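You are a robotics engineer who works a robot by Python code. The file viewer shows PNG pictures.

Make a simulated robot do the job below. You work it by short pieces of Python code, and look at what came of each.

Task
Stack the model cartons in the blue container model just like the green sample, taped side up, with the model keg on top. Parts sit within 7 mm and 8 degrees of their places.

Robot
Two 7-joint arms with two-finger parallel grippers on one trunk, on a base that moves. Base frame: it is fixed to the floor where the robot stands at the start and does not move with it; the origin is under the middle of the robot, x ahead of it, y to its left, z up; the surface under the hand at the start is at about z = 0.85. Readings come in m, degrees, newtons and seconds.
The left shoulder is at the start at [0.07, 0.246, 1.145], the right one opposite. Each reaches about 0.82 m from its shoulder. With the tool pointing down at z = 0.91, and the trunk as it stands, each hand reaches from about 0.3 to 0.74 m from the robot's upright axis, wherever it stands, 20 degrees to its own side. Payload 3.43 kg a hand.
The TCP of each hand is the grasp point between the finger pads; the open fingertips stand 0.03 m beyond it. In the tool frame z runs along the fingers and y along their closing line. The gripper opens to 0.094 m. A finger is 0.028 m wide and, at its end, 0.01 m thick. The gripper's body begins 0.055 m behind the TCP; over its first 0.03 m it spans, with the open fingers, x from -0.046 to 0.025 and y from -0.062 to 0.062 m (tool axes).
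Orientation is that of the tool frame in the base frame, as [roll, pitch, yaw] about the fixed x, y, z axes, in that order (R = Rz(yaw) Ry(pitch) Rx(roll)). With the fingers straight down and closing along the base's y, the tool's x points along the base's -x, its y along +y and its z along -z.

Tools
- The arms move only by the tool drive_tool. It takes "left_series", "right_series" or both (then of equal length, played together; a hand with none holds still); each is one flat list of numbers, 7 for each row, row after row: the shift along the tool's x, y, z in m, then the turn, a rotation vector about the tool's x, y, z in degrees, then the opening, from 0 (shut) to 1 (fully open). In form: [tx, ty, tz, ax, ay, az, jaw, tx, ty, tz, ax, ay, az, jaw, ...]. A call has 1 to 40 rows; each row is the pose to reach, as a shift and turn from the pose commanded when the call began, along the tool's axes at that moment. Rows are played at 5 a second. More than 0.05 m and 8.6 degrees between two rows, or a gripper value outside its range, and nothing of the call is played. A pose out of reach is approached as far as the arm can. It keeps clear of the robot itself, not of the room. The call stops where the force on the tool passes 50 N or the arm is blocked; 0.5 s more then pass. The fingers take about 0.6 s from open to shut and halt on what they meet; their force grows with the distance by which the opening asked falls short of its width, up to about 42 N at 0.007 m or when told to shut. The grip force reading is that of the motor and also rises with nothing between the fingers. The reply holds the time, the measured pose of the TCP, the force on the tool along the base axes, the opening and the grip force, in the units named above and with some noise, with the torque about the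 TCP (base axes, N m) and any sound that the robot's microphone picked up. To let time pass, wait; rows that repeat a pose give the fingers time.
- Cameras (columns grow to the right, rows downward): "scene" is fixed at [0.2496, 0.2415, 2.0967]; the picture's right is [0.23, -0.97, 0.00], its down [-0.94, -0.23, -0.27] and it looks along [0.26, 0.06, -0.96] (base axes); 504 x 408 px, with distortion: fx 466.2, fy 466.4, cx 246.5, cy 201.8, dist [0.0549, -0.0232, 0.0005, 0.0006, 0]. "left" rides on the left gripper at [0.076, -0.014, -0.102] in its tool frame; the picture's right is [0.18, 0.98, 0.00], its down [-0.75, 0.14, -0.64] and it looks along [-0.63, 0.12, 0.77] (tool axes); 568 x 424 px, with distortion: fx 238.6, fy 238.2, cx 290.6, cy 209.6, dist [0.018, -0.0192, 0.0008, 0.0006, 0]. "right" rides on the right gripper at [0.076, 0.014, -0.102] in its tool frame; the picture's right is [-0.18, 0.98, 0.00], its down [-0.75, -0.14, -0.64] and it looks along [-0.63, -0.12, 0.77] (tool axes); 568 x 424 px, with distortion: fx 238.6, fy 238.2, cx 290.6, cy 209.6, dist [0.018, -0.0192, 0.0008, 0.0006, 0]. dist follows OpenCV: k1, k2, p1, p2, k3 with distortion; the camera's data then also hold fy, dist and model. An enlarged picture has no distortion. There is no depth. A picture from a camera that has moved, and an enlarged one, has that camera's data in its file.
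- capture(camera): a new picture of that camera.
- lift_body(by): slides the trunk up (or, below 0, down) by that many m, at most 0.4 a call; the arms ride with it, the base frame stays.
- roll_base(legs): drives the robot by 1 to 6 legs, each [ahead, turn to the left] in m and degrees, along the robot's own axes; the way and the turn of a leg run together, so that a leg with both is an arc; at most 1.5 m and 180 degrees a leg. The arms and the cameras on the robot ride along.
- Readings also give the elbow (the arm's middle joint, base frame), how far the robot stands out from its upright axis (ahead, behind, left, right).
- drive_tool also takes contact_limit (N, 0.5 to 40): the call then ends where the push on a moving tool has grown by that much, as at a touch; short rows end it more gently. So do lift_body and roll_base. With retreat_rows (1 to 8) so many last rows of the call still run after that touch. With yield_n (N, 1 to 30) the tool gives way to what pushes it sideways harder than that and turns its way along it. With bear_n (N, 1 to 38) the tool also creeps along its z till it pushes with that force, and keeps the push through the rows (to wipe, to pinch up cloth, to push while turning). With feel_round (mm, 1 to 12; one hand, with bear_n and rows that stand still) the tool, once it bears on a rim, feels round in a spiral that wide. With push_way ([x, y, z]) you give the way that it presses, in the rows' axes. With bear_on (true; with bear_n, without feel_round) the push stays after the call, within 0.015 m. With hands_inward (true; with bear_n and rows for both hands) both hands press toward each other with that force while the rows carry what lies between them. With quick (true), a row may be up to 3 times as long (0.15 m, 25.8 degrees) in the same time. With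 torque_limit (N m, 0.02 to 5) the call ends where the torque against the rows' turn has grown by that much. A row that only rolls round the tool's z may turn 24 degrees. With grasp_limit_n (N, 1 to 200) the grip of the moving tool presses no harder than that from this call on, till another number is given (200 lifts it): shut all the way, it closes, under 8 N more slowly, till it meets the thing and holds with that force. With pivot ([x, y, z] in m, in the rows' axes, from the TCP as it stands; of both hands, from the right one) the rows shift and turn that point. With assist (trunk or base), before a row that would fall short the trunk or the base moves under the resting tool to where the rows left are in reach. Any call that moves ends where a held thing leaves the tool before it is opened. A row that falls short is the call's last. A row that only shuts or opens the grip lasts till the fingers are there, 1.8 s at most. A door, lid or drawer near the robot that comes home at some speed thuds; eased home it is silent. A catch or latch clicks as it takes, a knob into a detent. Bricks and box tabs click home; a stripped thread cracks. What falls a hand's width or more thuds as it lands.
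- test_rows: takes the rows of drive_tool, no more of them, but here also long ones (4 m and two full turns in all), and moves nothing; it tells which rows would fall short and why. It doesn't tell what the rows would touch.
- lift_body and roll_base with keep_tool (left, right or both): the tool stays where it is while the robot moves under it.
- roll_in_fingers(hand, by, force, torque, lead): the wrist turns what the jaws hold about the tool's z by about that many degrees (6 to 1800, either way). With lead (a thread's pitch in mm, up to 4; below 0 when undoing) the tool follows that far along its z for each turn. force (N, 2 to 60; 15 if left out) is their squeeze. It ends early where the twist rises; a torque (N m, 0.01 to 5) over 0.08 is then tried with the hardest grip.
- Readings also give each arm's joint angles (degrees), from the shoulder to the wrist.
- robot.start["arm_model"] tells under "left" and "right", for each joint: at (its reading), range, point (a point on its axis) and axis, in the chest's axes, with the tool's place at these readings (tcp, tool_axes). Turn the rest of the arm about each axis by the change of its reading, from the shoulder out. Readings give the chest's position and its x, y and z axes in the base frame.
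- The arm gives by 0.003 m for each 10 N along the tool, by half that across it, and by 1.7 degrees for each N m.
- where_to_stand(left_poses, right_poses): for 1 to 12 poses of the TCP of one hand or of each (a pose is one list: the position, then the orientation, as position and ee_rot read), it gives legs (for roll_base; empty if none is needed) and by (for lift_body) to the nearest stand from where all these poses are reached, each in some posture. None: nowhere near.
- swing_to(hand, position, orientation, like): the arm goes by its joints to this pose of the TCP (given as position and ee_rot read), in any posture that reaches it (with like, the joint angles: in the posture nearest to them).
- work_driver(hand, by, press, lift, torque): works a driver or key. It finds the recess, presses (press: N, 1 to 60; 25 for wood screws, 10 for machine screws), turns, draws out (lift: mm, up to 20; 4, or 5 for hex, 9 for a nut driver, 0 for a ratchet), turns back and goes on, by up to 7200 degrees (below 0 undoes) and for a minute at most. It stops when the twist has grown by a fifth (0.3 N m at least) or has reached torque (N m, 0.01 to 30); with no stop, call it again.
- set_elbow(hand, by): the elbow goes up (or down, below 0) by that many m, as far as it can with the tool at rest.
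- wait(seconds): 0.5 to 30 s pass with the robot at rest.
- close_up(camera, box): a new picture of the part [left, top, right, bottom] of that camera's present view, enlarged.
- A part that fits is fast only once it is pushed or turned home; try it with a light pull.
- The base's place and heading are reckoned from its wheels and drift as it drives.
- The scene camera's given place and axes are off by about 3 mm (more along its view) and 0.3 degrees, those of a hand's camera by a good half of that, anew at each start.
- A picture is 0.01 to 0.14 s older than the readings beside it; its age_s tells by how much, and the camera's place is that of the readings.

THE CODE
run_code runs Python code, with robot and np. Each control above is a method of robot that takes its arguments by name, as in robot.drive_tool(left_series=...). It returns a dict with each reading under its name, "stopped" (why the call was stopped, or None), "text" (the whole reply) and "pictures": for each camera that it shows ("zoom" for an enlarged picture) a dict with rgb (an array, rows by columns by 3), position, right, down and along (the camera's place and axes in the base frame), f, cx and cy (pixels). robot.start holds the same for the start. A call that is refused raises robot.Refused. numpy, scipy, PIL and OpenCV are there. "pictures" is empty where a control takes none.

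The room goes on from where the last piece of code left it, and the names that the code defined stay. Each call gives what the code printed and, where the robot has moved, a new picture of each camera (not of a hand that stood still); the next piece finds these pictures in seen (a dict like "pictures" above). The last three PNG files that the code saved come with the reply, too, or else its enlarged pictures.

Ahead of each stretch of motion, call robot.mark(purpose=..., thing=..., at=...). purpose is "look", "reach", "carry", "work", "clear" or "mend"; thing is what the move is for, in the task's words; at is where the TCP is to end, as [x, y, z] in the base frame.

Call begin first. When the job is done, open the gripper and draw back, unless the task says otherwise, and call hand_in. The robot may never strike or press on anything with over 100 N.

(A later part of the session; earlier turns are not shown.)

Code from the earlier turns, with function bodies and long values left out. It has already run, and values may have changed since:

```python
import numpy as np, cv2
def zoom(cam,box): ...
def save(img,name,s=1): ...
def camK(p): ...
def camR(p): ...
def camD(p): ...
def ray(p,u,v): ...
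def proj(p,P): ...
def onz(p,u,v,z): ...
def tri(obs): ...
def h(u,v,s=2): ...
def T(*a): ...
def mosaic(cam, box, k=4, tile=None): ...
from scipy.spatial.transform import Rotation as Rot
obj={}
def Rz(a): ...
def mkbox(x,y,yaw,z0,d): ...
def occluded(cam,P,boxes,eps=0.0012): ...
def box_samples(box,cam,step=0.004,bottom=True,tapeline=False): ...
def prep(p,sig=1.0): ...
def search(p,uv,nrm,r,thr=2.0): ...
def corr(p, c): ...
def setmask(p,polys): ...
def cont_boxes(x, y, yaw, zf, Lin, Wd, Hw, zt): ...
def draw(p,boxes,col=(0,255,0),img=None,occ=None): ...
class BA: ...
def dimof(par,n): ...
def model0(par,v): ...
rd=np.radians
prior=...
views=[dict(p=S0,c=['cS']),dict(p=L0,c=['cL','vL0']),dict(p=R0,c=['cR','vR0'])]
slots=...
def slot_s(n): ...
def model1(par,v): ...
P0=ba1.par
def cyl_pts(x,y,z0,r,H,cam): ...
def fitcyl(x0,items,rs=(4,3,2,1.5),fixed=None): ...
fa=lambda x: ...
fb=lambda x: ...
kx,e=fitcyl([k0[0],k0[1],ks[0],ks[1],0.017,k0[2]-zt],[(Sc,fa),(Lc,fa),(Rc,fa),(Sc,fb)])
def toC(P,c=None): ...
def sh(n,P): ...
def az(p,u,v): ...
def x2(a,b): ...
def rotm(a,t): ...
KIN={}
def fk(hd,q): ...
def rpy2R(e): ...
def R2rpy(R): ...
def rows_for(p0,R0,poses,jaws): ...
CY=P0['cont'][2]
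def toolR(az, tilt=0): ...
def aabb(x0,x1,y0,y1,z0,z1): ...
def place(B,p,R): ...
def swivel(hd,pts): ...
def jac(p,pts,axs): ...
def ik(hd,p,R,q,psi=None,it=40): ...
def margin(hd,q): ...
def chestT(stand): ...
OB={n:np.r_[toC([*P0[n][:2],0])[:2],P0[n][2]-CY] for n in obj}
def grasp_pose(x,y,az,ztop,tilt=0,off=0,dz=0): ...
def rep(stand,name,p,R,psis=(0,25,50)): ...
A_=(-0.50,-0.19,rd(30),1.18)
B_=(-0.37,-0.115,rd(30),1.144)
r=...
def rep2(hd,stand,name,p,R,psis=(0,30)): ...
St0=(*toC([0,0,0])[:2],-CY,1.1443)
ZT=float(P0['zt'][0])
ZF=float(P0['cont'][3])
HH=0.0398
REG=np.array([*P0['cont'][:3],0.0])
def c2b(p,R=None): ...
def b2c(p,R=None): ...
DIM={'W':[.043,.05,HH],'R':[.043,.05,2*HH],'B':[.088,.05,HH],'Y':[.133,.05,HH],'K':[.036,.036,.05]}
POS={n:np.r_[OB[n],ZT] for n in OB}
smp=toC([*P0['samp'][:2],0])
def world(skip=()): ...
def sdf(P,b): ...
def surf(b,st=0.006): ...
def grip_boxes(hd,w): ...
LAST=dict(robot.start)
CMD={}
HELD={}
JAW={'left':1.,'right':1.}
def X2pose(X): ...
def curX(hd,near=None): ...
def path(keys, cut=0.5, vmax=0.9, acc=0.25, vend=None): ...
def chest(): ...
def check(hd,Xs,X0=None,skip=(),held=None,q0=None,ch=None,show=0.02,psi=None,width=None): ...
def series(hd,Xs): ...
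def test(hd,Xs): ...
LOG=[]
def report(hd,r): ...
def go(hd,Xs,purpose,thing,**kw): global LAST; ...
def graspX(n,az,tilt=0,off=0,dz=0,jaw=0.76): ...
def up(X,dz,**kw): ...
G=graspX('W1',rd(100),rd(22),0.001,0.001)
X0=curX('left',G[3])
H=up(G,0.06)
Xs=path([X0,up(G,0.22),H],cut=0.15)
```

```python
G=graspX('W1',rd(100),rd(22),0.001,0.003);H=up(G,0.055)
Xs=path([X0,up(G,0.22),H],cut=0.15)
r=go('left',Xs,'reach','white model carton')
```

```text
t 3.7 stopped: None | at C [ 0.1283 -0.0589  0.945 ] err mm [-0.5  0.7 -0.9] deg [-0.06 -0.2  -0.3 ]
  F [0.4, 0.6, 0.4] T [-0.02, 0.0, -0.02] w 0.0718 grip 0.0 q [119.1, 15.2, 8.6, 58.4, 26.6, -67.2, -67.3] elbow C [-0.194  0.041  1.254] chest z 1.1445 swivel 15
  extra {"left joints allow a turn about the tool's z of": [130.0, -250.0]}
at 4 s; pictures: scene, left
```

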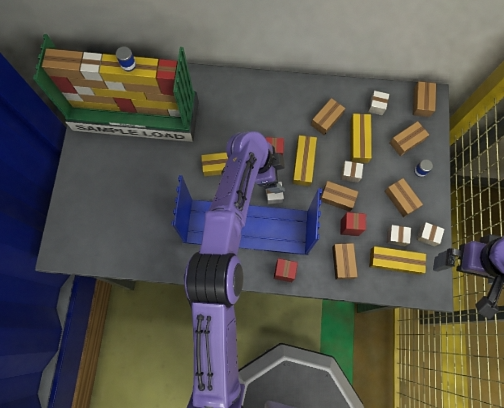

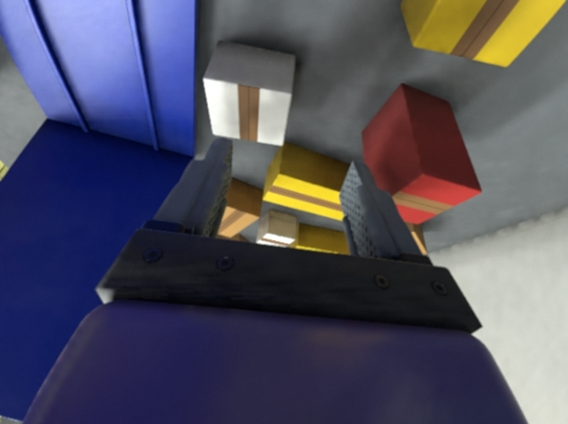

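```python
def handmask(p,hd,w):
    # hide the gripper itself: project its boxes, in the tool frame, with the camera's nominal mount
    sg=1 if hd=='right' else -1
    Rc_=np.array([[-0.183*sg,0.983,0],[-0.754,-0.140*sg,-0.642],[-0.631,-0.118*sg,0.767]])
    q=dict(p);q.update(position=np.array([0.0762,0.014*sg,-0.102]),right=Rc_[0],down=Rc_[1],along=Rc_[2]);q.pop('dist',None)
    polys=[]
    for k,b in grip_boxes(hd,w).items():
        if k[:3] in('tip','fin','bod'):
            b=(b[0],b[1],b[2]+0.0005);C=np.array([b[0]+b[1]@(np.array([i,j,l])*b[2]) for i in(-1,1) for j in(-1,1) for l in(-1,1)])
            polys.append(cv2.convexHull(proj(q,C).astype(np.int32))[:,0])
    setmask(p,polys);return p
L1=handmask(mosaic('left',[0,0,568,270],2),'left',LAST['left_width'])
S3=mosaic('scene',[165,140,330,265],5)
def armmask(p,r,hands=('left','right')):
    c,Rc=np.array(r['chest position']),np.array(r['chest axes']).T;polys=[]
    sp=surf(aabb(-1,1,-1,1,-1,1),0.5);sp/=np.linalg.norm(sp,axis=1)[:,None]
    for hd in hands:
        t,R,pts,_=fk(hd,r[hd+'_joint angles']);pts=c+pts@Rc.T;t=np.array(r[hd+'_position']);R=rpy2R(r[hd+'_ee_rot'])
        for a,b,rr in((pts[1],pts[3],.068),(pts[3],pts[5],.052),(pts[5],pts[6],.048)):
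            polys.append(cv2.convexHull(proj(p,np.vstack([a+sp*rr,b+sp*rr])).astype(np.int32))[:,0])
        for b in place(grip_boxes(hd,r[hd+'_width']),t,R).values(): polys.append(cv2.convexHull(proj(p,surf(b,1)).astype(np.int32))[:,0])
    return polys
setmask(S3,armmask(corr(S3,P0['cS']),LAST))
par=dict(P0);par['vL1']=np.zeros(6);prior['vL1']=prior['vL0']
views=views[:3]+[dict(p=L1,c=['cL','vL1']),dict(p=S3,c=['cS'])]
ba2=BA(par,prior,model1,views)
print(ba2.solve(['cL','vL1'],rs=(4,3)))
print(ba2.solve(list(par.keys()),rs=(2.5,1.5)))
for k in ['len','dep','hgt','zt','cont','cdim','samp','cS','cL','cR','vL0','vL1','W1']: print(k,ba2.par[k],ba2.sd[k])
for v,nm in zip(views[3:],'ab'):
    im=draw(ba2.cam(v,ba2.par),model1(ba2.par,v));im[~v['p']['mask']]//=2;save(im,nm+'.png')
```

```text
[(2594, 0.15), (1779, 0.19), (840, 0.15), (309, 0.16), (400, 0.19)]
[(2583, 0.14), (1769, 0.18), (839, 0.14), (307, 0.13), (404, 0.15)]
len [0.0428 0.043  0.0878 0.1329] [0.0002 0.005  0.0002 0.0002]
dep [0.0499] [0.0002]
hgt [0.0393 0.0794] [0.0002 0.0001]
zt [0.8497] [0.0013]
cont [0.5232 0.3038 0.1384 0.8616] [0.0007 0.0007 0.0018 0.0013]
cdim [0.3173 0.1198 0.2054] [0.0003 0.0002 0.0003]
samp [0.7719 0.6967 0.1375 0.9233] [0.0011 0.0009 0.0018 0.0014]
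cS [ 0.003   0.0014 -0.0005  0.0038 -0.0014  0.0014] [0.0009 0.0011 0.0014 0.0006 0.0006 0.0017]
cL [-0.0002  0.0004 -0.0013  0.0015  0.0002 -0.0012] [0.0006 0.0011 0.001  0.0009 0.0014 0.0014]
cR [-0.0009 -0.0004 -0.0032  0.0013  0.0025  0.003 ] [0.0008 0.0011 0.0012 0.0012 0.0015 0.0016]
vL0 [-0.0002 -0.      0.0003  0.0001  0.0005 -0.0003] [0.0005 0.0004 0.0004 0.0008 0.0009 0.0009]
vL1 [ 0.0002  0.0001 -0.0004  0.0001 -0.0004  0.0001] [0.0005 0.0004 0.0004 0.0009 0.0009 0.0009]
W1 [0.6611 0.2559 1.8942] [0.0006 0.0007 0.0053]
at 4 s; pictures: a.png, b.png
```

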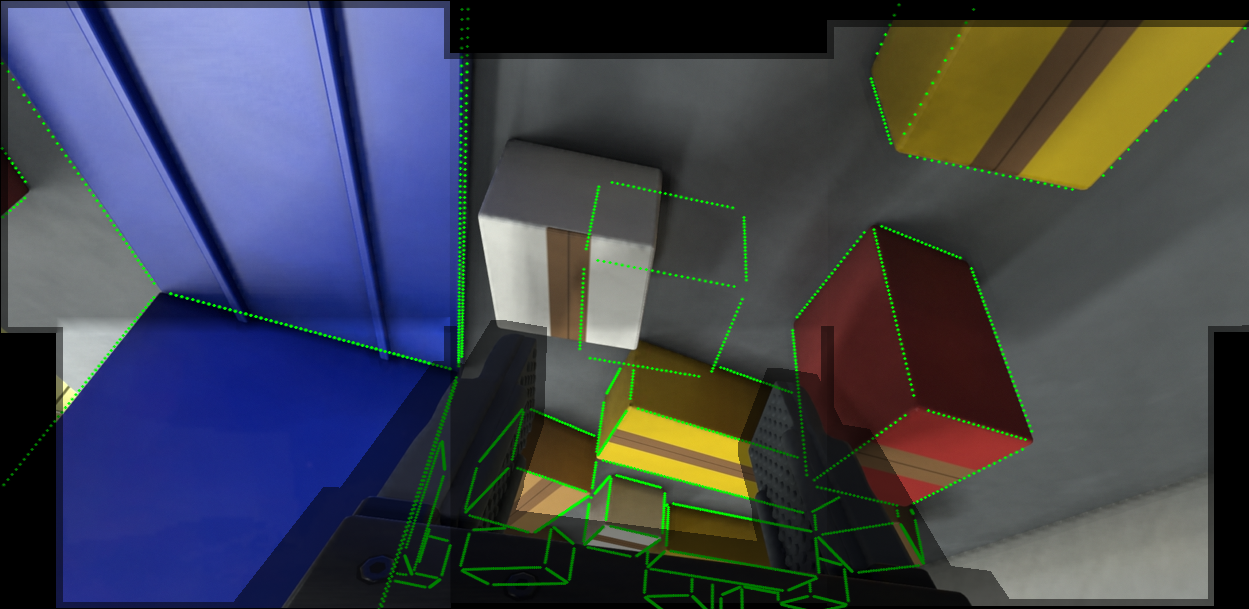

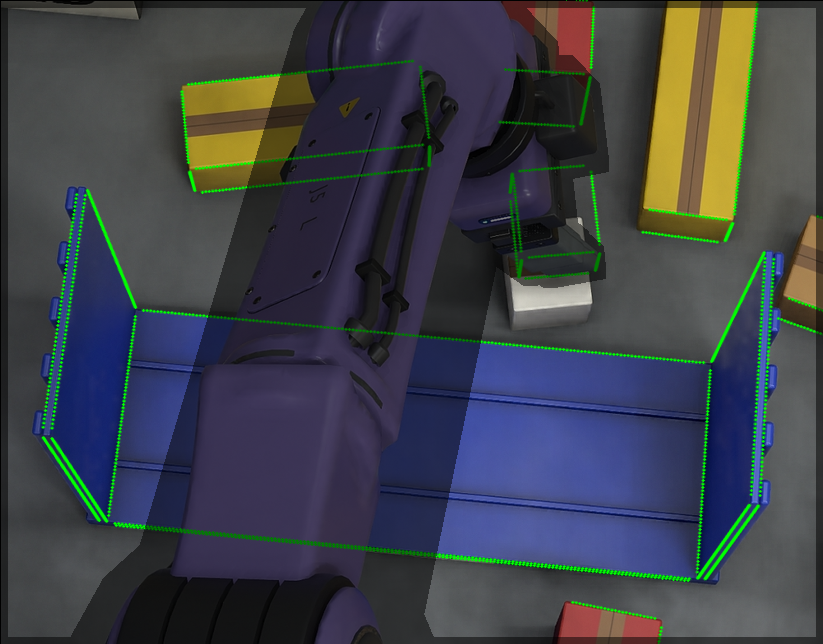

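```python
P2=ba2.par
Lc1=ba2.cam(views[3],P2)
A=onz(Lc1,568,231,0.889);B=onz(Lc1,568,338,0.889);print(A,B)
d=A-B;w1=np.array([*((A+B)/2)[:2],np.arctan2(d[1],d[0])])
def model2(par,v):
    B=model1(par,v)
    if v.get('t',0)>0: B['W1']=mkbox(*par['W1b'],par['zt'][0],dimof(par,'W'))
    return B
for v in views[3:]: v['t']=1
par=dict(P2);par['W1b']=w1
ba2=BA(par,prior,model2,views)
print(ba2.solve(['W1b'],rs=(4,3)));print(ba2.solve(list(par.keys()),rs=(2,1.5)))
P2=ba2.par
for k in ['len','dep','hgt','zt','cont','cdim','cS','cL','cR','vL0','vL1','W1','W1b']: print(k,P2[k],ba2.sd[k])
im=draw(ba2.cam(views[3],P2),model2(P2,views[3]));save(im,'a.png')
a=robot.start['pictures']['scene']['rgb'].astype(float);b=robot.capture(camera='scene')['pictures']['scene']['rgb'].astype(float)
b*=a[70:120,200:300].mean()/b[70:120,200:300].mean()
save(np.clip(np.abs(a-b)*3,0,255).astype(np.uint8),'b.png',2)
print(LAST['text'])
```

```text
[0.6238 0.2738 0.889 ] [0.6377 0.2342 0.889 ]
[(2599, 0.15), (1784, 0.19), (842, 0.15), (363, 0.13), (445, 0.16)]
[(2575, 0.13), (1773, 0.17), (838, 0.14), (363, 0.14), (447, 0.15)]
len [0.0428 0.043  0.0878 0.1329] [0.0002 0.005  0.0002 0.0002]
dep [0.0499] [0.0002]
hgt [0.0393 0.0794] [0.0001 0.0001]
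zt [0.8497] [0.0013]
cont [0.5232 0.3039 0.1385 0.8616] [0.0006 0.0007 0.0018 0.0013]
cdim [0.3173 0.1199 0.2054] [0.0003 0.0002 0.0003]
cS [ 0.0029  0.0014 -0.0006  0.0037 -0.0015  0.0013] [0.0009 0.0011 0.0014 0.0006 0.0006 0.0017]
cL [-0.0002  0.0003 -0.0014  0.0014  0.0002 -0.0012] [0.0006 0.0011 0.001  0.0009 0.0014 0.0014]
cR [-0.0009 -0.0004 -0.0032  0.0013  0.0026  0.003 ] [0.0008 0.0011 0.0012 0.0012 0.0015 0.0016]
vL0 [-0.0002 -0.      0.0003  0.0001  0.0006 -0.0003] [0.0005 0.0004 0.0004 0.0008 0.0009 0.0009]
vL1 [ 0.0002  0.0001 -0.0004  0.     -0.0005  0.0002] [0.0005 0.0004 0.0004 0.0009 0.0009 0.0009]
W1 [0.661  0.256  1.8948] [0.0006 0.0007 0.0053]
W1b [0.6306 0.2539 1.9043] [0.0006 0.0007 0.0075]
time_s: 3.7
left_position: [0.6603, 0.2645, 0.945]
left_ee_rot: [179.8, 22.1, 108.2]
left_force: [0.4, 0.6, 0.4]
left_ft_torque: [-0.02, 0.0, -0.02]
left_width: 0.0718
left_finger_force: 0.0
left_joint angles: [119.1, 15.2, 8.6, 58.4, 26.6, -67.2, -67.3]
left_elbow: [0.3274, 0.3185, 1.2541]
right_position: [0.4708, -0.1452, 1.1956]
right_ee_rot: [-180.0, -0.1, -180.0]
right_force: [0.5, -0.6, 0.2]
right_ft_torque: [0.01, 0.03, 0.02]
right_width: 0.094
right_finger_force: 0.1
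right_joint angles: [166.9, 7.9, 23.3, 91.9, 16.0, -94.8, 52.3]
right_elbow: [0.1632, -0.2739, 1.4193]
left joints allow a turn about the tool's z of: [130.0, -250.0]
trunk travel left (down, up): [-0.725, 0.115]
robot x, y, heading: [-0.0009, 0.0011, -0.1]
stands out: [0.713, 0.272, 0.393, 0.34]
chest position: [0.0002, -0.0001, 1.1445]
chest axes: [[1.0, 0.0, -0.0001], [0.0, 1.0, -0.0001], [0.0001, 0.0001, 1.0]]
at 4 s; pictures: a.png, b.png
```

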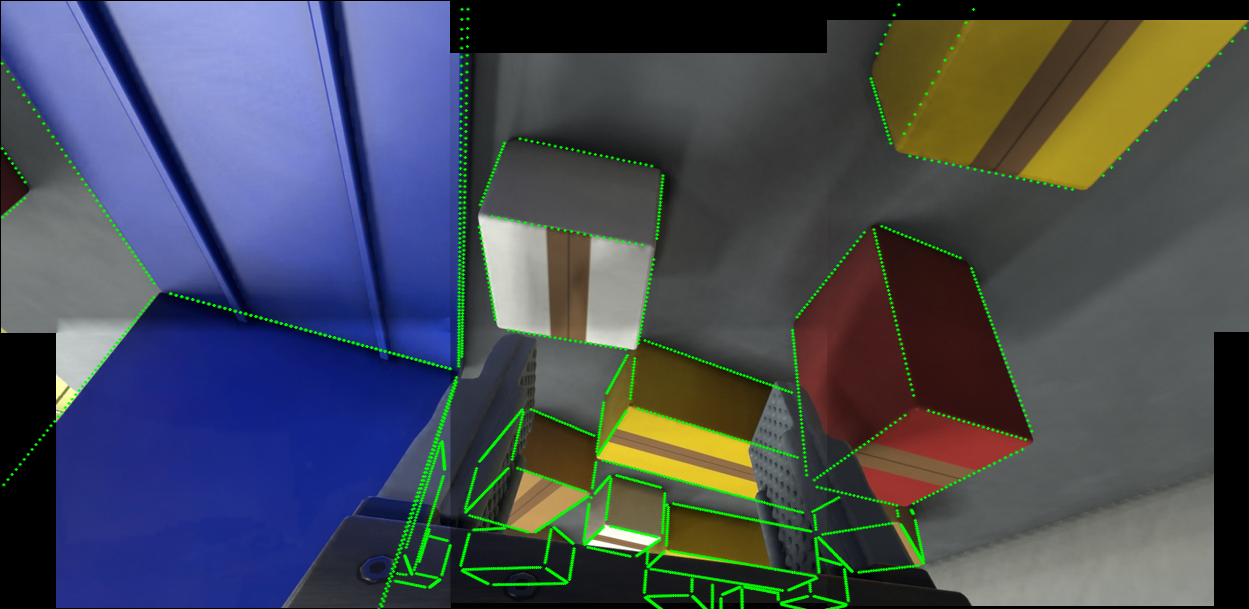

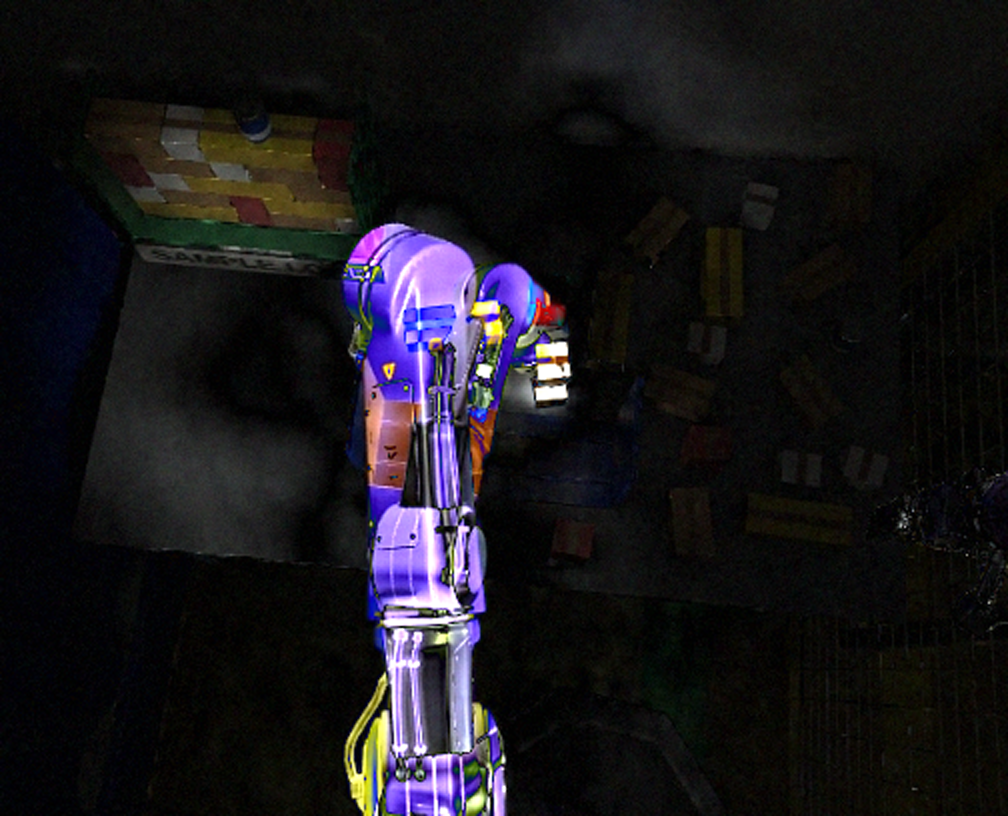

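```python
P0=P2;ZT=float(P2['zt'][0]);ZF=float(P2['cont'][3]);CY=P2['cont'][2]
REG=np.array([*P2['cont'][:3],0.0])
for n in obj: POS[n]=np.r_[toC([*P2[n][:2],0])[:2],P2[n][2]-CY,ZT]
POS['W1']=np.r_[toC([*P2['W1b'][:2],0])[:2],P2['W1b'][2]-CY,ZT];POS['K'][3]=ZT
CAL={'left':P2['cL'].copy(),'right':P2['cR'].copy(),'scene':P2['cS'].copy()}
print(POS['W1'])
G=graspX('W1',rd(100),rd(22),0.001,0.007,jaw=0.68);X0=curX('left',G[3])
Xs=path([X0,up(G,0.045),G],cut=0.018,vmax=0.35,acc=0.12)
print(Xs);check('left',Xs,X0,skip=['W1']);check('left',Xs[:-1],X0,show=0.01);test('left',Xs)
```

```text
[ 0.0995 -0.0644  1.7658  0.8497]
[[ 0.1275 -0.0586  0.9455  1.7575  0.384   0.7518]
 [ 0.1184 -0.0582  0.9442  1.7601  0.384   0.7295]
 [ 0.1045 -0.0578  0.9394  1.764   0.384   0.6955]
 [ 0.0982 -0.0575  0.9241  1.7658  0.384   0.68  ]
 [ 0.0982 -0.0575  0.9091  1.7658  0.384   0.68  ]
 [ 0.0982 -0.0575  0.8999  1.7658  0.384   0.68  ]
 [ 0.0982 -0.0575  0.8965  1.7658  0.384   0.68  ]]
 rows 8 ik err 0.0000 joint margins [ 46  38 138  56 137  96  98] end q [120  17   8  70  24 -55 -74]
  close: tip/floor 1.9@7, tip/table 13.7@7, tip/R1 13.8@0, fin/R1 17.3@0
 rows 7 ik err 0.0000 joint margins [ 46  38 138  56 137  96  99] end q [121  17   7  70  24 -55 -73]
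  close: tip/floor 5.3@6, tip/W1 7.0@4, fin/W1 8.3@6
  test: every row is in reach
at 4 s; pictures: scene
```

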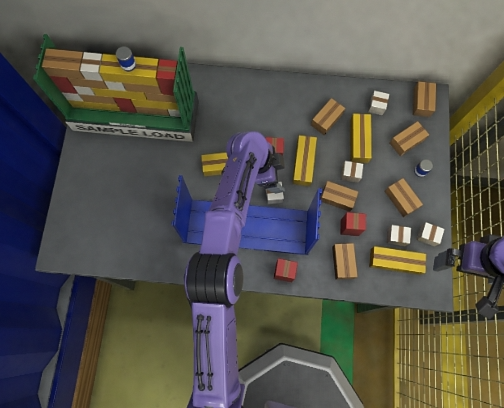

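```python
G=graspX('W1',rd(100),rd(22),0.001,0.0085,jaw=0.67);G[0]+=0.001
Xs=path([X0,up(G,0.044),G],cut=0.016,vmax=0.35,acc=0.10)
Xs=np.vstack([Xs,G,up(G,0,jaw=0)])
r=go('left',Xs,'reach','white model carton',grasp_limit_n=20)
```

```text
t 7.0 stopped: None | at C [ 0.0992 -0.0572  0.8981] err mm [0.  0.4 0.1] deg [-0.18 -0.13 -0.17]
  F [-0.3, -0.9, 3.9] T [-0.01, -0.01, 0.0] w 0.0496 grip 21.1 q [120.1, 16.9, 8.1, 69.5, 23.6, -55.5, -73.3] elbow C [-0.195  0.05   1.256] chest z 1.1445 swivel 16
  extra {'left_mean force': [0.12, 0.07, 0.96], 'right_mean force': [-0.08, 0.28, 0.25], "left joints allow a turn about the tool's z of": [130.0, -260.0]}
at 7 s; pictures: scene, left
```

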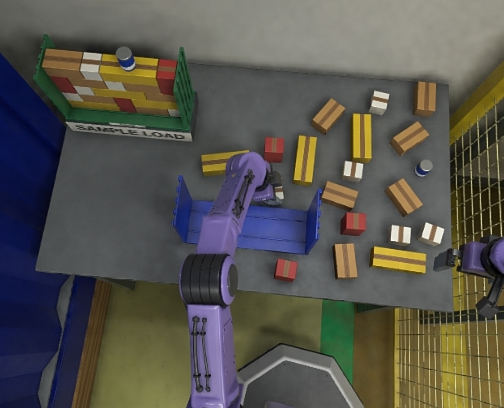

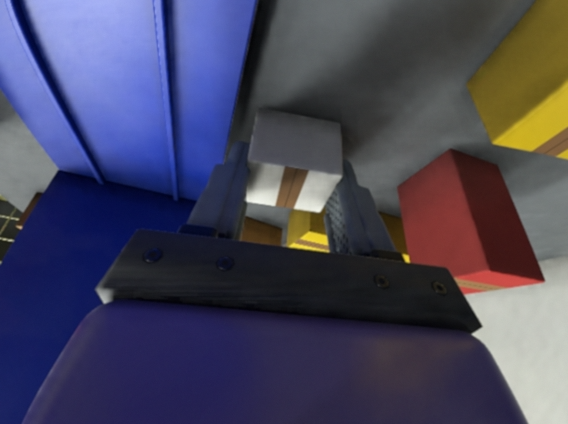

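```python
def toCpic(p,cal):
    q=corr(p,cal);M=Rz(REG[2]).T
    q['position']=b2c(q['position'])
    for k in('right','down','along'): q[k]=M@q[k]
    return q
def toolC(hd): return b2c(np.array(LAST[hd+'_position']),rpy2R(LAST[hd+'_ee_rot']))
def hpic(hd,box=(0,0,568,262),k=2):
    return toCpic(handmask(mosaic(hd,list(box),k),hd,LAST[hd+'_width']),CAL[hd])
CD=np.array(P2['cdim'])
def lfit(hd,p,free=(),held=None,camsd=(0.0015,0.12),rs=(4,2.5,1.5,1.0),name='a.png',hsd=(0.003,0.0015,1.5),ignore=(),apply=True):
    pt,Rt=toolC(hd);par={n:POS[n][:3].copy() for n in free};par['cam']=np.zeros(6);par['round']=[0.00025]
    pri={'cam':(0,np.array([camsd[0]]*3+[rd(camsd[1])]*3))}
    for n in free: pri[n]=(POS[n][:3].copy(),np.array([.01,.01,rd(5)]))
    if held: par['h']=np.zeros(6);pri['h']=(0,np.array([hsd[0],hsd[0],hsd[1]]+[rd(hsd[2])]*3))
    def tool(par):
        q=corr(p,par['cam']);M=camR(q).T@camR(corr(p,np.zeros(6)));return q['position']+M@(pt-p['position']),M@Rt
    def hbox(par):
        c,R,hs=HELD[hd];return (c+R@par['h'][:3],R@Rot.from_rotvec(par['h'][3:]).as_matrix(),hs)
    def model(par,v):
        B=cont_boxes(0,0,0,ZF,*CD,ZT)
        for n in POS:
            if n==held: continue
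            if np.linalg.norm(POS[n][:2]-pt[:2])>0.42: continue
            x=par[n] if n in par else POS[n][:3]
            B[('_' if n=='K' or n in ignore else '')+n]=mkbox(*x,POS[n][3],DIM[n[0]])
        if held: B['held']=place({'a':hbox(par)},*tool(par))['a']
        return B
    v=dict(p=p,c=['cam']);b=BA(par,pri,model,[v])
    st=b.solve([k for k in par if k!='round'],rs=rs);par=b.par
    t2,R2=tool(par);out=dict(tool=(t2,R2),par=par,ba=b)
    rr=b.resid(par,True)[0];i=0;txt=[]
    for o in b.obs[0]: n=len(o[1]);txt.append('%s %d/%.2f'%(o[0],n,np.median(np.abs(rr[i:i+n]))*.5));i+=n
    print('fit',' '.join(txt));print('  tool true-read mm',((t2-pt)*1e3).round(1),'deg',Rot.from_matrix(R2@Rt.T).as_rotvec(degrees=True).round(2))
    for n in free:
        print('  ',n,'moved mm',((par[n][:2]-POS[n][:2])*1e3).round(1),'deg %.1f'%np.degrees(par[n][2]-POS[n][2]),'now',par[n][:2],'%.1f'%np.degrees(par[n][2]),'sd',(b.sd[n][:2]*1e3).round(1))
        if apply: POS[n][:3]=par[n]
    if held:
        hb=model(par,v)['held'];out['box']=hb
        print('   held delta mm',(par['h'][:3]*1e3).round(1),'deg',np.degrees(par['h'][3:]).round(2),'| centre',hb[0][:2],'underside %.4f'%(hb[0][2]-hb[2][2]),'yaw %.2f'%np.degrees(np.arctan2(hb[1][1,0],hb[1][0,0])),'up',np.degrees(hb[1][:2,2]).round(2))
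        if apply: HELD[hd]=hbox(par)
    if name:
        im=draw(b.cam(v,par),model(par,v));im[~p['mask']]=(im[~p['mask']]*.7).astype(np.uint8);save(im,name)
    return out
def take(hd,n):
    pt,Rt=toolC(hd);c,R,hs=mkbox(*POS[n],DIM[n[0]]);c=Rt.T@(c-pt);R=Rt.T@R
    if R[0,0]<0: R=R@Rz(np.pi)
    c[1]=0;t=np.arctan2(R[2,0],R[0,0]);R=np.array([[np.cos(t),0,np.sin(t)],[0,-1,0],[np.sin(t),0,-np.cos(t)]])
    HELD[hd]=(c,R,hs)
def placeX(hd,slot,az,tilt,ds=0,dd=0,dz=0):
    k,c,w,r=slots[slot];R=toolR(az,tilt);hb=HELD[hd]
    cen=np.array([dd,slot_s(slot)+ds,ZF+r*HH+hb[2][2]+dz]);return np.r_[cen-R@hb[0],az,tilt,0]
take('left','W1');print(HELD['left'])
p=hpic('left');f=lfit('left',p,free=['Y4'],held='W1',hsd=(0.003,0.0003,0.5));print(HELD['left'])
PL=placeX('left','w1',np.pi/2,rd(22),ds=0.0);X0=curX('left',PL[3]);print(X0,PL)
Hv=up(PL,0.012);Hv[1]+=0.004
Xs=path([X0,up(X0,0.05),up(Hv,0.028,s=Hv[1]+0.008),Hv],cut=[0.03,0.02],vmax=0.6,acc=0.15)
check('left',Xs,X0,skip=['W1'],held=HELD['left'],width=0.05);test('left',Xs)
```

```text
(array([0.0041, 0.    , 0.0291]), array([[ 0.9259,  0.    , -0.3778],
       [ 0.    , -1.    ,  0.    ],
       [-0.3778,  0.    , -0.9259]]), array([0.0215, 0.025 , 0.0199]))
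fit wr 33/0.06 R1 53/0.12 R3 7/0.09 B4 11/0.12 B6 8/0.49 Y1 11/0.19 Y4 28/0.12 held 35/0.19
  tool true-read mm [0.3 0.1 0.4] deg [-0.05  0.06  0.01]
   Y4 moved mm [0.4 0.1] deg -0.4 now [0.173  0.0763] -78.5 sd [1.4 0.4]
   held delta mm [-0.2  0.9 -0.1] deg [-0.04  0.11 -0.04] | centre [ 0.1001 -0.0645] underside 0.8501 yaw 100.97 up [-0.1   0.13]
(array([ 0.004 , -0.0009,  0.0292]), array([[ 0.9266,  0.001 , -0.3761],
       [ 0.0008, -1.    , -0.0008],
       [-0.3761,  0.0004, -0.9266]]), array([0.0215, 0.025 , 0.0199]))
[ 0.0992 -0.0575  0.898   1.7658  0.384   0.    ] [ 0.0009 -0.1277  0.9101  1.5708  0.384   0.    ]
 rows 11 ik err 0.0000 joint margins [ 32  37 137  48 140 106  93] end q [135  14  10  96  19 -45 -79]
  close: held/table -0.2@0, tip/floor 4.9@0, held/wr 5.9@10, held/rail2 8.6@10, held/rail1 8.6@10, tip/wr 10.6@10, held/floor 11.1@0, lump/wr 13.9@10, tip/table 15.2@0
  test: every row is in reach
at 7 s; pictures: scene, a.png
```

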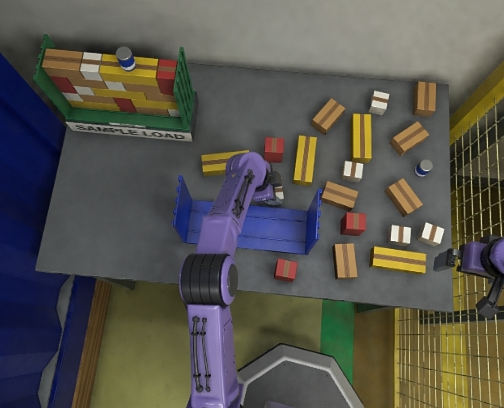

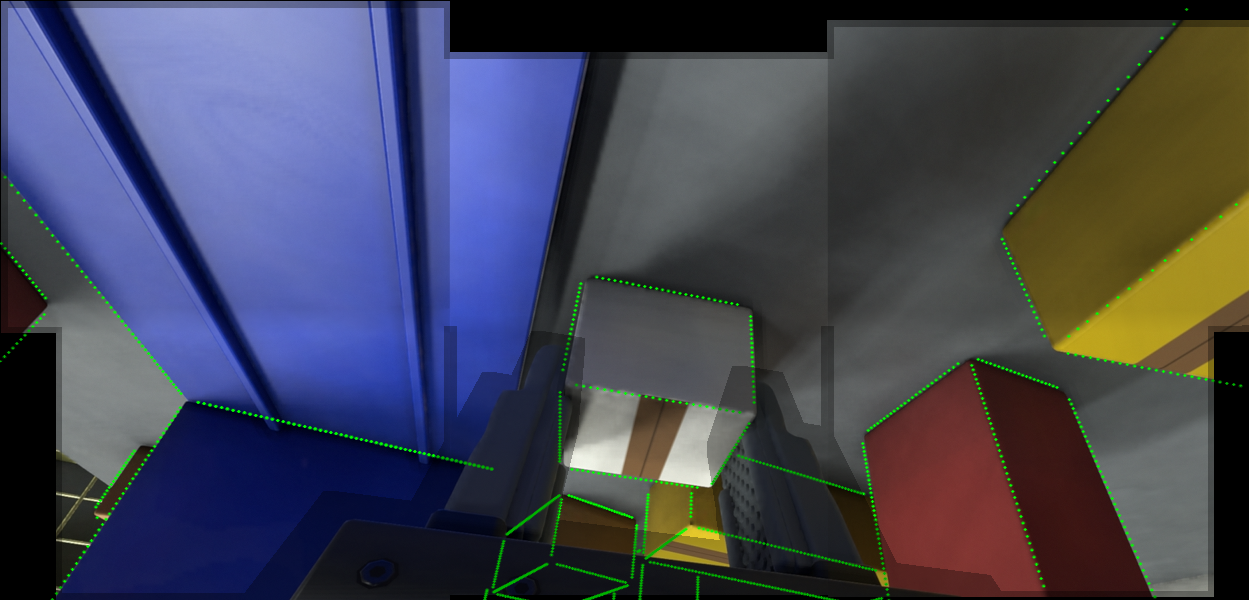

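```python
def collect(s,rmm):
    s.obs=[]
    for v in s.views:
        B=s.model(s.par,v);p=s.cam(v,s.par);prep(v['p']);p['lab']=v['p']['lab'];ob=[]
        for n,b in B.items():
            if n.startswith('_'): continue
            near=np.linalg.norm(b[0]-p['position'])<0.25
            q,t,sil=box_samples(b,p['position'],0.003 if near else 0.005,bottom=True)
            if len(q)==0: continue
            keep=np.ones(len(q),bool)
            if n.endswith('wl'): keep=(q[:,1]==-1)
            if n.endswith('wr'): keep=(q[:,1]==1)
            if n.endswith('fl'): keep=(q[:,2]==1)&(np.abs(q[:,0])==1)&(sil>0)
            P=b[0]+(q*b[2])@b[1].T;dep=(P-p['position'])@p['along']
            keep&=dep>0.03
            if n[0] in 'WRBY' and len(n)==2: keep&=~((q[:,2]==-1)&(np.abs(P[:,2]-ZF)<0.003)&(np.abs(P[:,0])<0.03)&(np.abs(t[:,0])>0)) # hidden by the rails
            keep&=~occluded(p['position'],P,[bb for m,bb in B.items() if m!=n and not m.endswith('fl')])
            if keep.sum()<3: continue
            q,t,sil,P,dep=q[keep],t[keep],sil[keep],P[keep],dep[keep]
            uv=proj(p,P);H_,W_=p['rgb'].shape[:2];ins=(uv[:,0]>0)&(uv[:,0]<W_)&(uv[:,1]>0)&(uv[:,1]<H_)
            if ins.sum()<3: continue
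            q,t,sil,P,dep,uv=q[ins],t[ins],sil[ins],P[ins],dep[ins],uv[ins]
            tg=proj(p,P+t@b[1].T*1e-3)-uv;tg/=np.linalg.norm(tg,axis=1)[:,None]
            nr=np.c_[-tg[:,1],tg[:,0]];pxm=p['f']/dep.mean()
            off,ok=search(p,uv,nr,max(2.5,rmm*1e-3*pxm))
            if ok.sum()<3: continue
            ob.append((n,q[ok],uv[ok]+nr[ok]*off[ok,None],nr[ok],pxm,sil[ok]))
        s.obs.append(ob)
BA.collect=collect
r=go('left',Xs,'carry','white model carton')
p=hpic('left');f=lfit('left',p,held='W1',hsd=(0.001,0.0005,1.0))
```

```text
t 9.4 stopped: None | at C [ 0.0008 -0.1239  0.9222] err mm [-0.  -0.2  0.1] deg [-0.1   0.09 -0.27]
  F [0.1, 0.2, -0.3] T [0.05, 0.01, 0.0] w 0.0496 grip 20.1 q [135.1, 13.4, 9.9, 95.5, 20.5, -45.1, -79.9] elbow C [-0.231  0.037  1.324] chest z 1.1467 swivel 17
  extra {"left joints allow a turn about the tool's z of": [140.0, -270.0]}
fit wr 8/0.29 fl 66/0.09 W3 22/0.41 R3 123/0.11 B1 25/0.09 B4 25/0.16 B6 12/0.44 Y1 82/0.12 Y2 35/0.20 held 60/0.09
  tool true-read mm [ 0.3  0.5 -0.2] deg [-0.03 -0.09  0.1 ]
   held delta mm [-0.8 -0.3  0.3] deg [ 0.1  -0.04  0.13] | centre [ 0.0006 -0.1315] underside 0.8738 yaw 89.92 up [0.05 0.  ]
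at 9 s; pictures: scene, left, a.png
```

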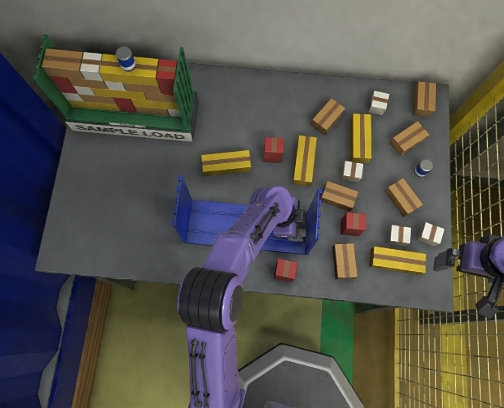

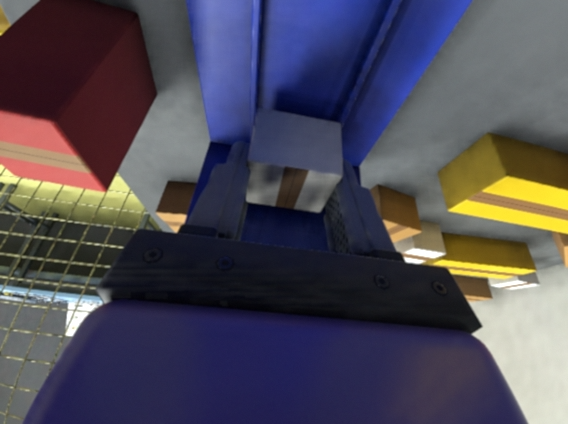

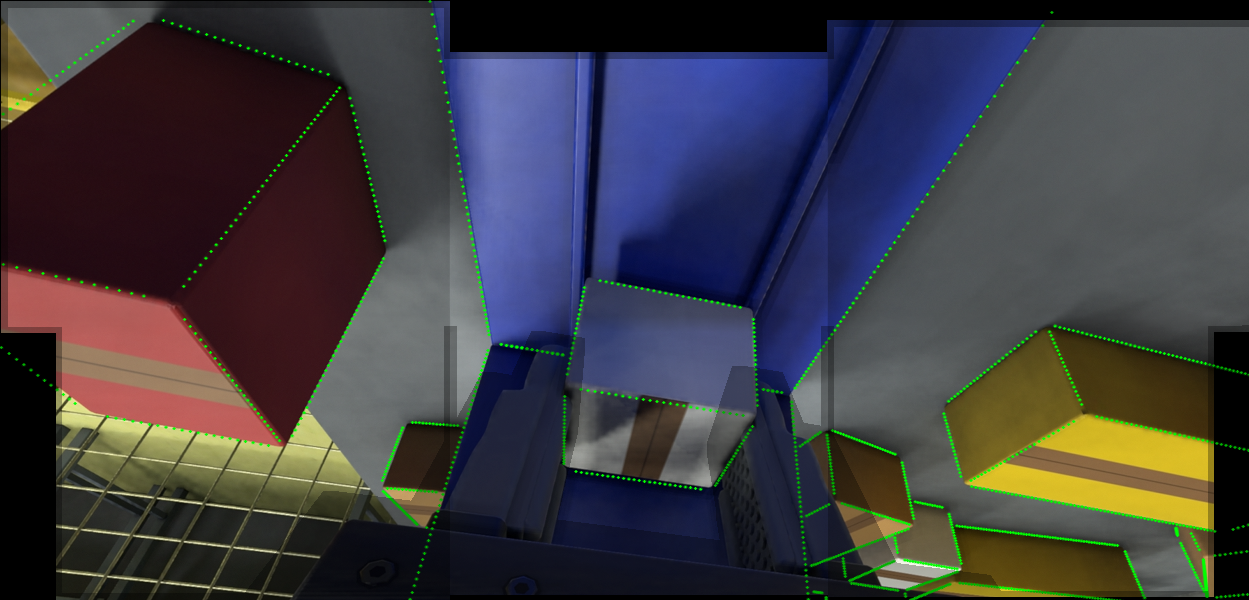

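```python
def downX(hd,f,slot,ds=0,dd=0,press=0.0005,zsup=None):
    c,R,hs=f['box'];X=curX(hd);k,cc,w,r=slots[slot]
    yaw=np.arctan2(R[1,0],R[0,0]);dy=(np.pi/2-yaw+np.pi/2)%np.pi-np.pi/2
    u=np.array([np.cos(X[3]),np.sin(X[3]),0]);dt=-(R[:,2]@u)
    tgt=np.array([dd,slot_s(slot)+ds,(ZF+r*HH if zsup is None else zsup)+hs[2]-press])
    Y=X.copy();Y[3]+=dy;Y[4]+=dt
    pt=f['tool'][0];M=toolR(Y[3],Y[4])@toolR(X[3],X[4]).T
    Y[:3]+=tgt-(pt+M@(c-pt));print('  shift mm',((Y-X)[:3]*1e3).round(1),'turn',np.degrees((Y-X)[3:5]).round(2));return X,Y
def downpath(X,Y,keep=0.3):
    hgt=X[2]-Y[2];mid=up(Y,hgt*(1-keep))
    return np.vstack([path([X,mid,Y],cut=0.003,vmax=0.1,acc=0.06,vend=0.025),Y,Y])
X,Y=downX('left',f,'w1',ds=-0.0002)
Xs=downpath(X,Y);print(Xs[:,:3])
r=go('left',Xs,'carry','white model carton',contact_limit=6)
```

```text
shift mm [ -0.6  -3.7 -12.8] turn [ 0.08 -0.  ]
[[ 0.0007 -0.1248  0.921 ]
 [ 0.0004 -0.1268  0.9181]
 [ 0.0003 -0.1274  0.9146]
 [ 0.0003 -0.1274  0.9119]
 [ 0.0003 -0.1274  0.9102]
 [ 0.0003 -0.1274  0.9093]
 [ 0.0003 -0.1274  0.9093]
 [ 0.0003 -0.1274  0.9093]]
t 11.1 stopped: None | at C [ 0.0021 -0.1291  0.9114] err mm [ 1.8 -1.8  2.1] deg [-0.1  -0.09 -0.28]
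  F [0.1, 0.5, 3.5] T [-0.04, -0.04, 0.03] w 0.0496 grip 20.3 q [133.2, 13.3, 10.5, 95.1, 20.1, -43.4, -80.7] elbow C [-0.225  0.036  1.318] chest z 1.1467 swivel 17
  extra {'left_mean force': [-0.04, 0.22, 2.56], 'right_mean force': [0.35, -0.26, 0.07], "left joints allow a turn about the tool's z of": [140.0, -270.0]}
at 11 s; pictures: scene, left
```

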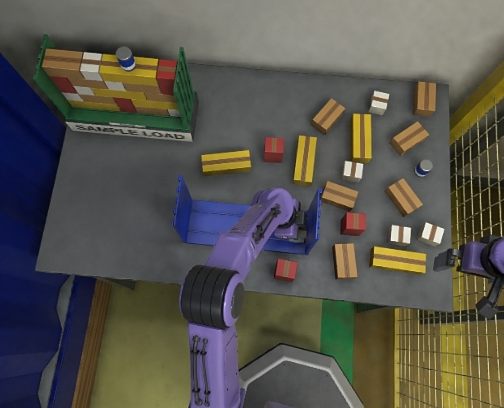

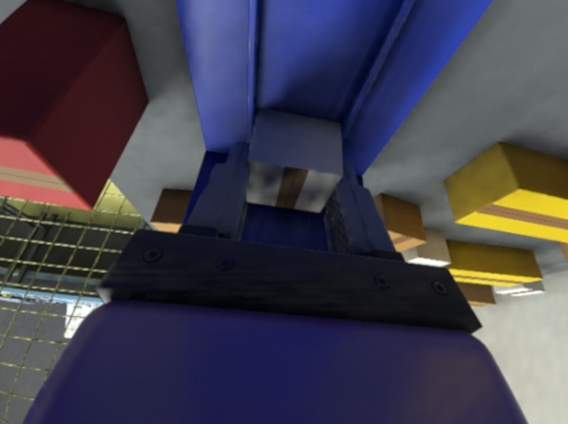

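```python
p=hpic('left');f=lfit('left',p,held='W1',hsd=(0.001,0.0005,1.0))
z=zoom('left',[220,60,380,180]);save(z['rgb'],'b.png',1.6)
print(LAST['text'])
```

```text
fit wr 7/0.25 fl 66/0.06 W3 11/0.13 R3 113/0.14 B1 5/0.09 B4 24/0.15 B6 5/0.09 Y1 75/0.14 Y2 28/0.08 held 56/0.12
  tool true-read mm [-1.7 -0.6 -0.2] deg [-0.03 -0.06  0.04]
   held delta mm [ 2.8 -0.4 -1. ] deg [ 0.14 -0.46  0.08] | centre [ 0.0003 -0.1352] underside 0.8620 yaw 90.01 up [ 0.03 -0.46]
time_s: 11.1
left_position: [0.5431, 0.1763, 0.9114]
left_ee_rot: [179.9, 22.1, 97.7]
left_force: [0.1, 0.5, 3.5]
left_mean force: [-0.04, 0.22, 2.56]
left_ft_torque: [-0.04, -0.04, 0.03]
left_width: 0.0496
left_finger_force: 20.3
left_joint angles: [133.2, 13.3, 10.5, 95.1, 20.1, -43.4, -80.7]
left_elbow: [0.2956, 0.3084, 1.318]
right_position: [0.4705, -0.1453, 1.1957]
right_ee_rot: [-180.0, -0.1, -180.0]
right_force: [-0.5, 0.3, 0.2]
right_mean force: [0.35, -0.26, 0.07]
right_ft_torque: [-0.01, 0.0, 0.0]
right_width: 0.094
right_finger_force: 0.0
right_joint angles: [166.9, 8.0, 23.3, 92.1, 15.9, -94.6, 52.2]
right_elbow: [0.1628, -0.275, 1.4189]
left joints allow a turn about the tool's z of: [140.0, -270.0]
trunk travel left (down, up): [-0.725, 0.115]
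robot x, y, heading: [-0.0009, 0.0011, -0.1]
stands out: [0.59, 0.272, 0.37, 0.34]
chest position: [-0.0007, -0.0005, 1.1467]
chest axes: [[1.0, 0.0, 0.0002], [0.0, 1.0, 0.0], [-0.0002, 0.0, 1.0]]
at 11 s; pictures: a.png, b.png
```

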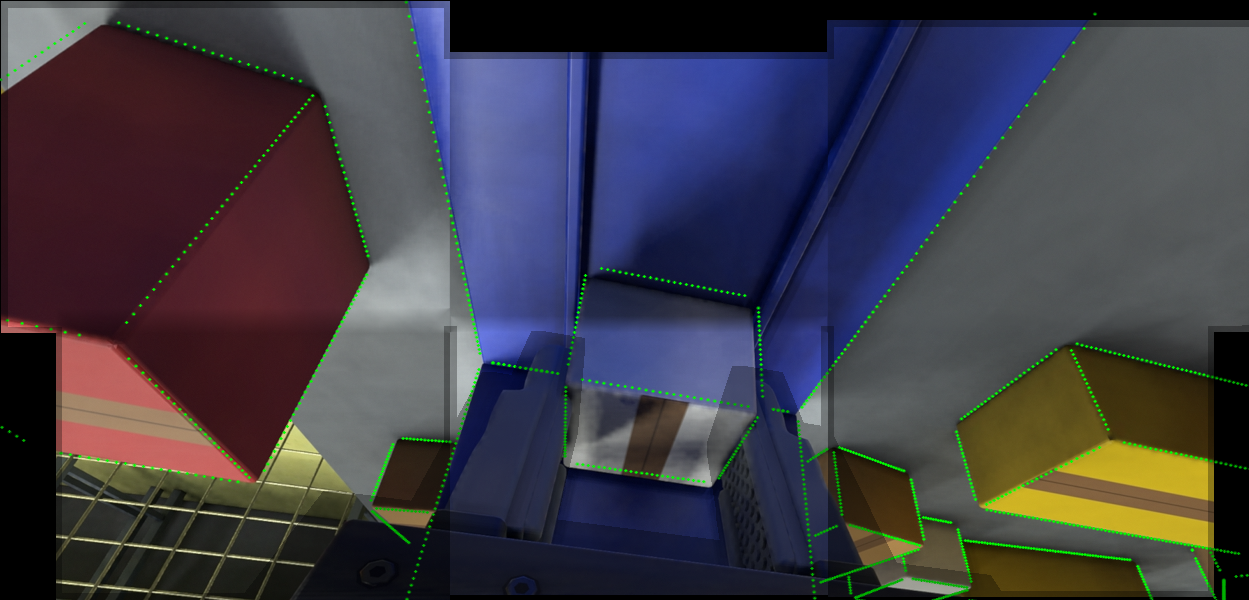

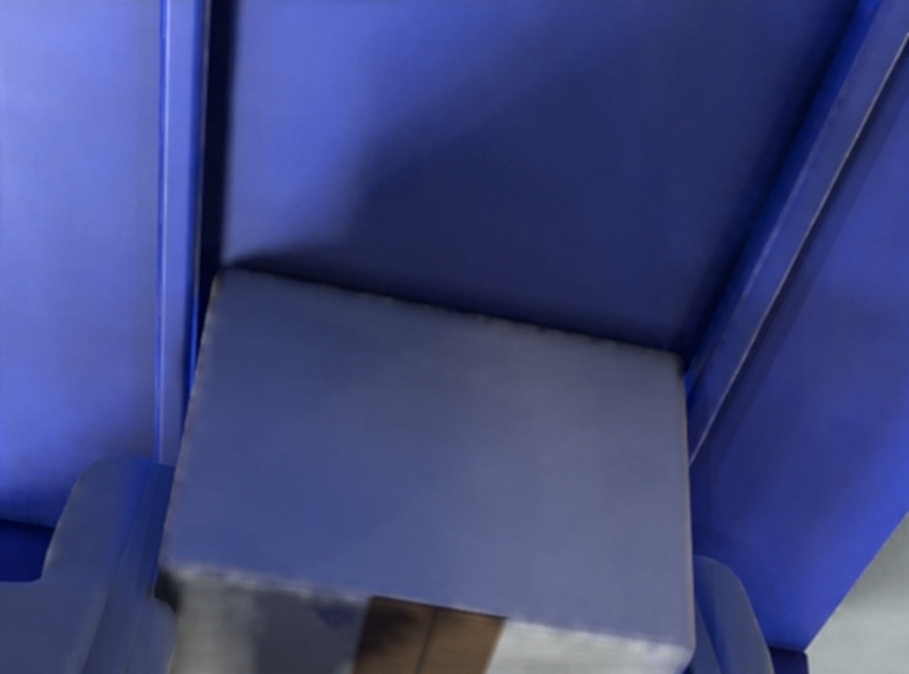

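```python
MOUNT={}
for hd in('left','right'):
    pp=robot.start['pictures'][hd];Rt=rpy2R(robot.start[hd+'_ee_rot']);pt=np.array(robot.start[hd+'_position'])
    U,_,Vt=np.linalg.svd(camR(pp)@Rt);MOUNT[hd]=(Rt.T@(pp['position']-pt),U@Vt);print(MOUNT[hd])
def pic_tool(hd,pp):
    U,_,Vt=np.linalg.svd(camR(pp));Rt=(U@Vt).T@MOUNT[hd][1];return pp['position']-Rt@MOUNT[hd][0],Rt
print('reading',toolC('left')[0])
print('reply pic',b2c(pic_tool('left',LAST['pictures']['left'])[0]),LAST['pictures']['left']['age_s'])
print('seen',b2c(pic_tool('left',seen['left'])[0]) if 'left' in seen else None)
for i in range(3):
    zz=zoom('left',[220,60,380,180]);print('zoom',b2c(pic_tool('left',zz)[0]))
print('cmd',b2c(CMD['left'][0]))
print('L1',b2c(pic_tool('left',L1)[0]),b2c(LOG[0][2]['left_position']))
for hd,Xs_,rr in LOG:
    c,Rc=np.array(rr['chest position']),np.array(rr['chest axes']).T
    print('fk',b2c(c+Rc@fk(hd,rr[hd+'_joint angles'])[0]),'read',b2c(rr[hd+'_position']),'cmd',Xs_[-1][:3],rr['chest position'])
```

```text
(array([ 0.0763, -0.0144, -0.1026]), array([[ 0.1851,  0.9827, -0.0006],
       [-0.7529,  0.1414, -0.6428],
       [-0.6316,  0.1194,  0.766 ]]))
(array([ 0.0766,  0.0136, -0.1014]), array([[-0.1828,  0.9831,  0.    ],
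       [-0.7538, -0.1402, -0.6419],
       [-0.6311, -0.1174,  0.7668]]))
reading [ 0.0021 -0.1291  0.9114]
Traceback (most recent call last):
  File "code26", line 9, in <module>
    print('reply pic',b2c(pic_tool('left',LAST['pictures']['left'])[0]),LAST['pictures']['left']['age_s'])
                                          ~~~~~~~~~~~~~~~~^^^^^^^^
KeyError: 'left'
at 11 s; pictures: none, as the robot has not moved
```

```python
print('reading',toolC('left')[0]);print(seen.keys())
for i in range(3):
    zz=zoom('left',[220,60,380,180]);print('zoom',b2c(pic_tool('left',zz)[0]))
print('cmd',b2c(CMD['left'][0]))
print('L1',b2c(pic_tool('left',L1)[0]),b2c(LOG[0][2]['left_position']))
for hd,Xs_,rr in LOG:
    c,Rc=np.array(rr['chest position']),np.array(rr['chest axes']).T
    print('fk',b2c(c+Rc@fk(hd,rr[hd+'_joint angles'])[0]),'read',b2c(rr[hd+'_position']),'cmd',Xs_[-1][:3],rr['chest position'],rr['right_position'])
```

```text
reading [ 0.0021 -0.1291  0.9114]
dict_keys(['scene', 'right', 'left'])
zoom [ 0.0025 -0.1281  0.9097]
zoom [ 0.0025 -0.1281  0.9097]
zoom [ 0.0025 -0.1281  0.9097]
cmd [ 0.0003 -0.1274  0.9093]
L1 [ 0.1303 -0.059   0.9439] [ 0.1304 -0.058   0.945 ]
fk [ 0.1304 -0.0587  0.946 ] read [ 0.1304 -0.058   0.945 ] cmd [ 0.1288 -0.0596  0.9459] [0.0002, -0.0001, 1.1445] [0.4708, -0.1452, 1.1956]
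fk [ 0.0994 -0.0587  0.8994] read [ 0.0992 -0.0572  0.8981] cmd [ 0.0992 -0.0575  0.898 ] [-0.0001, -0.0003, 1.1445] [0.4705, -0.1455, 1.1957]
fk [ 0.0008 -0.1247  0.9246] read [ 0.0008 -0.1239  0.9222] cmd [ 0.0009 -0.1237  0.9221] [-0.0004, -0.0004, 1.1467] [0.4708, -0.1452, 1.1956]
fk [ 0.0002 -0.1288  0.9124] read [ 0.0021 -0.1291  0.9114] cmd [ 0.0003 -0.1274  0.9093] [-0.0007, -0.0005, 1.1467] [0.4705, -0.1453, 1.1957]
at 11 s; pictures: 140_zoom.png, 141_zoom.png, 142_zoom.png
```

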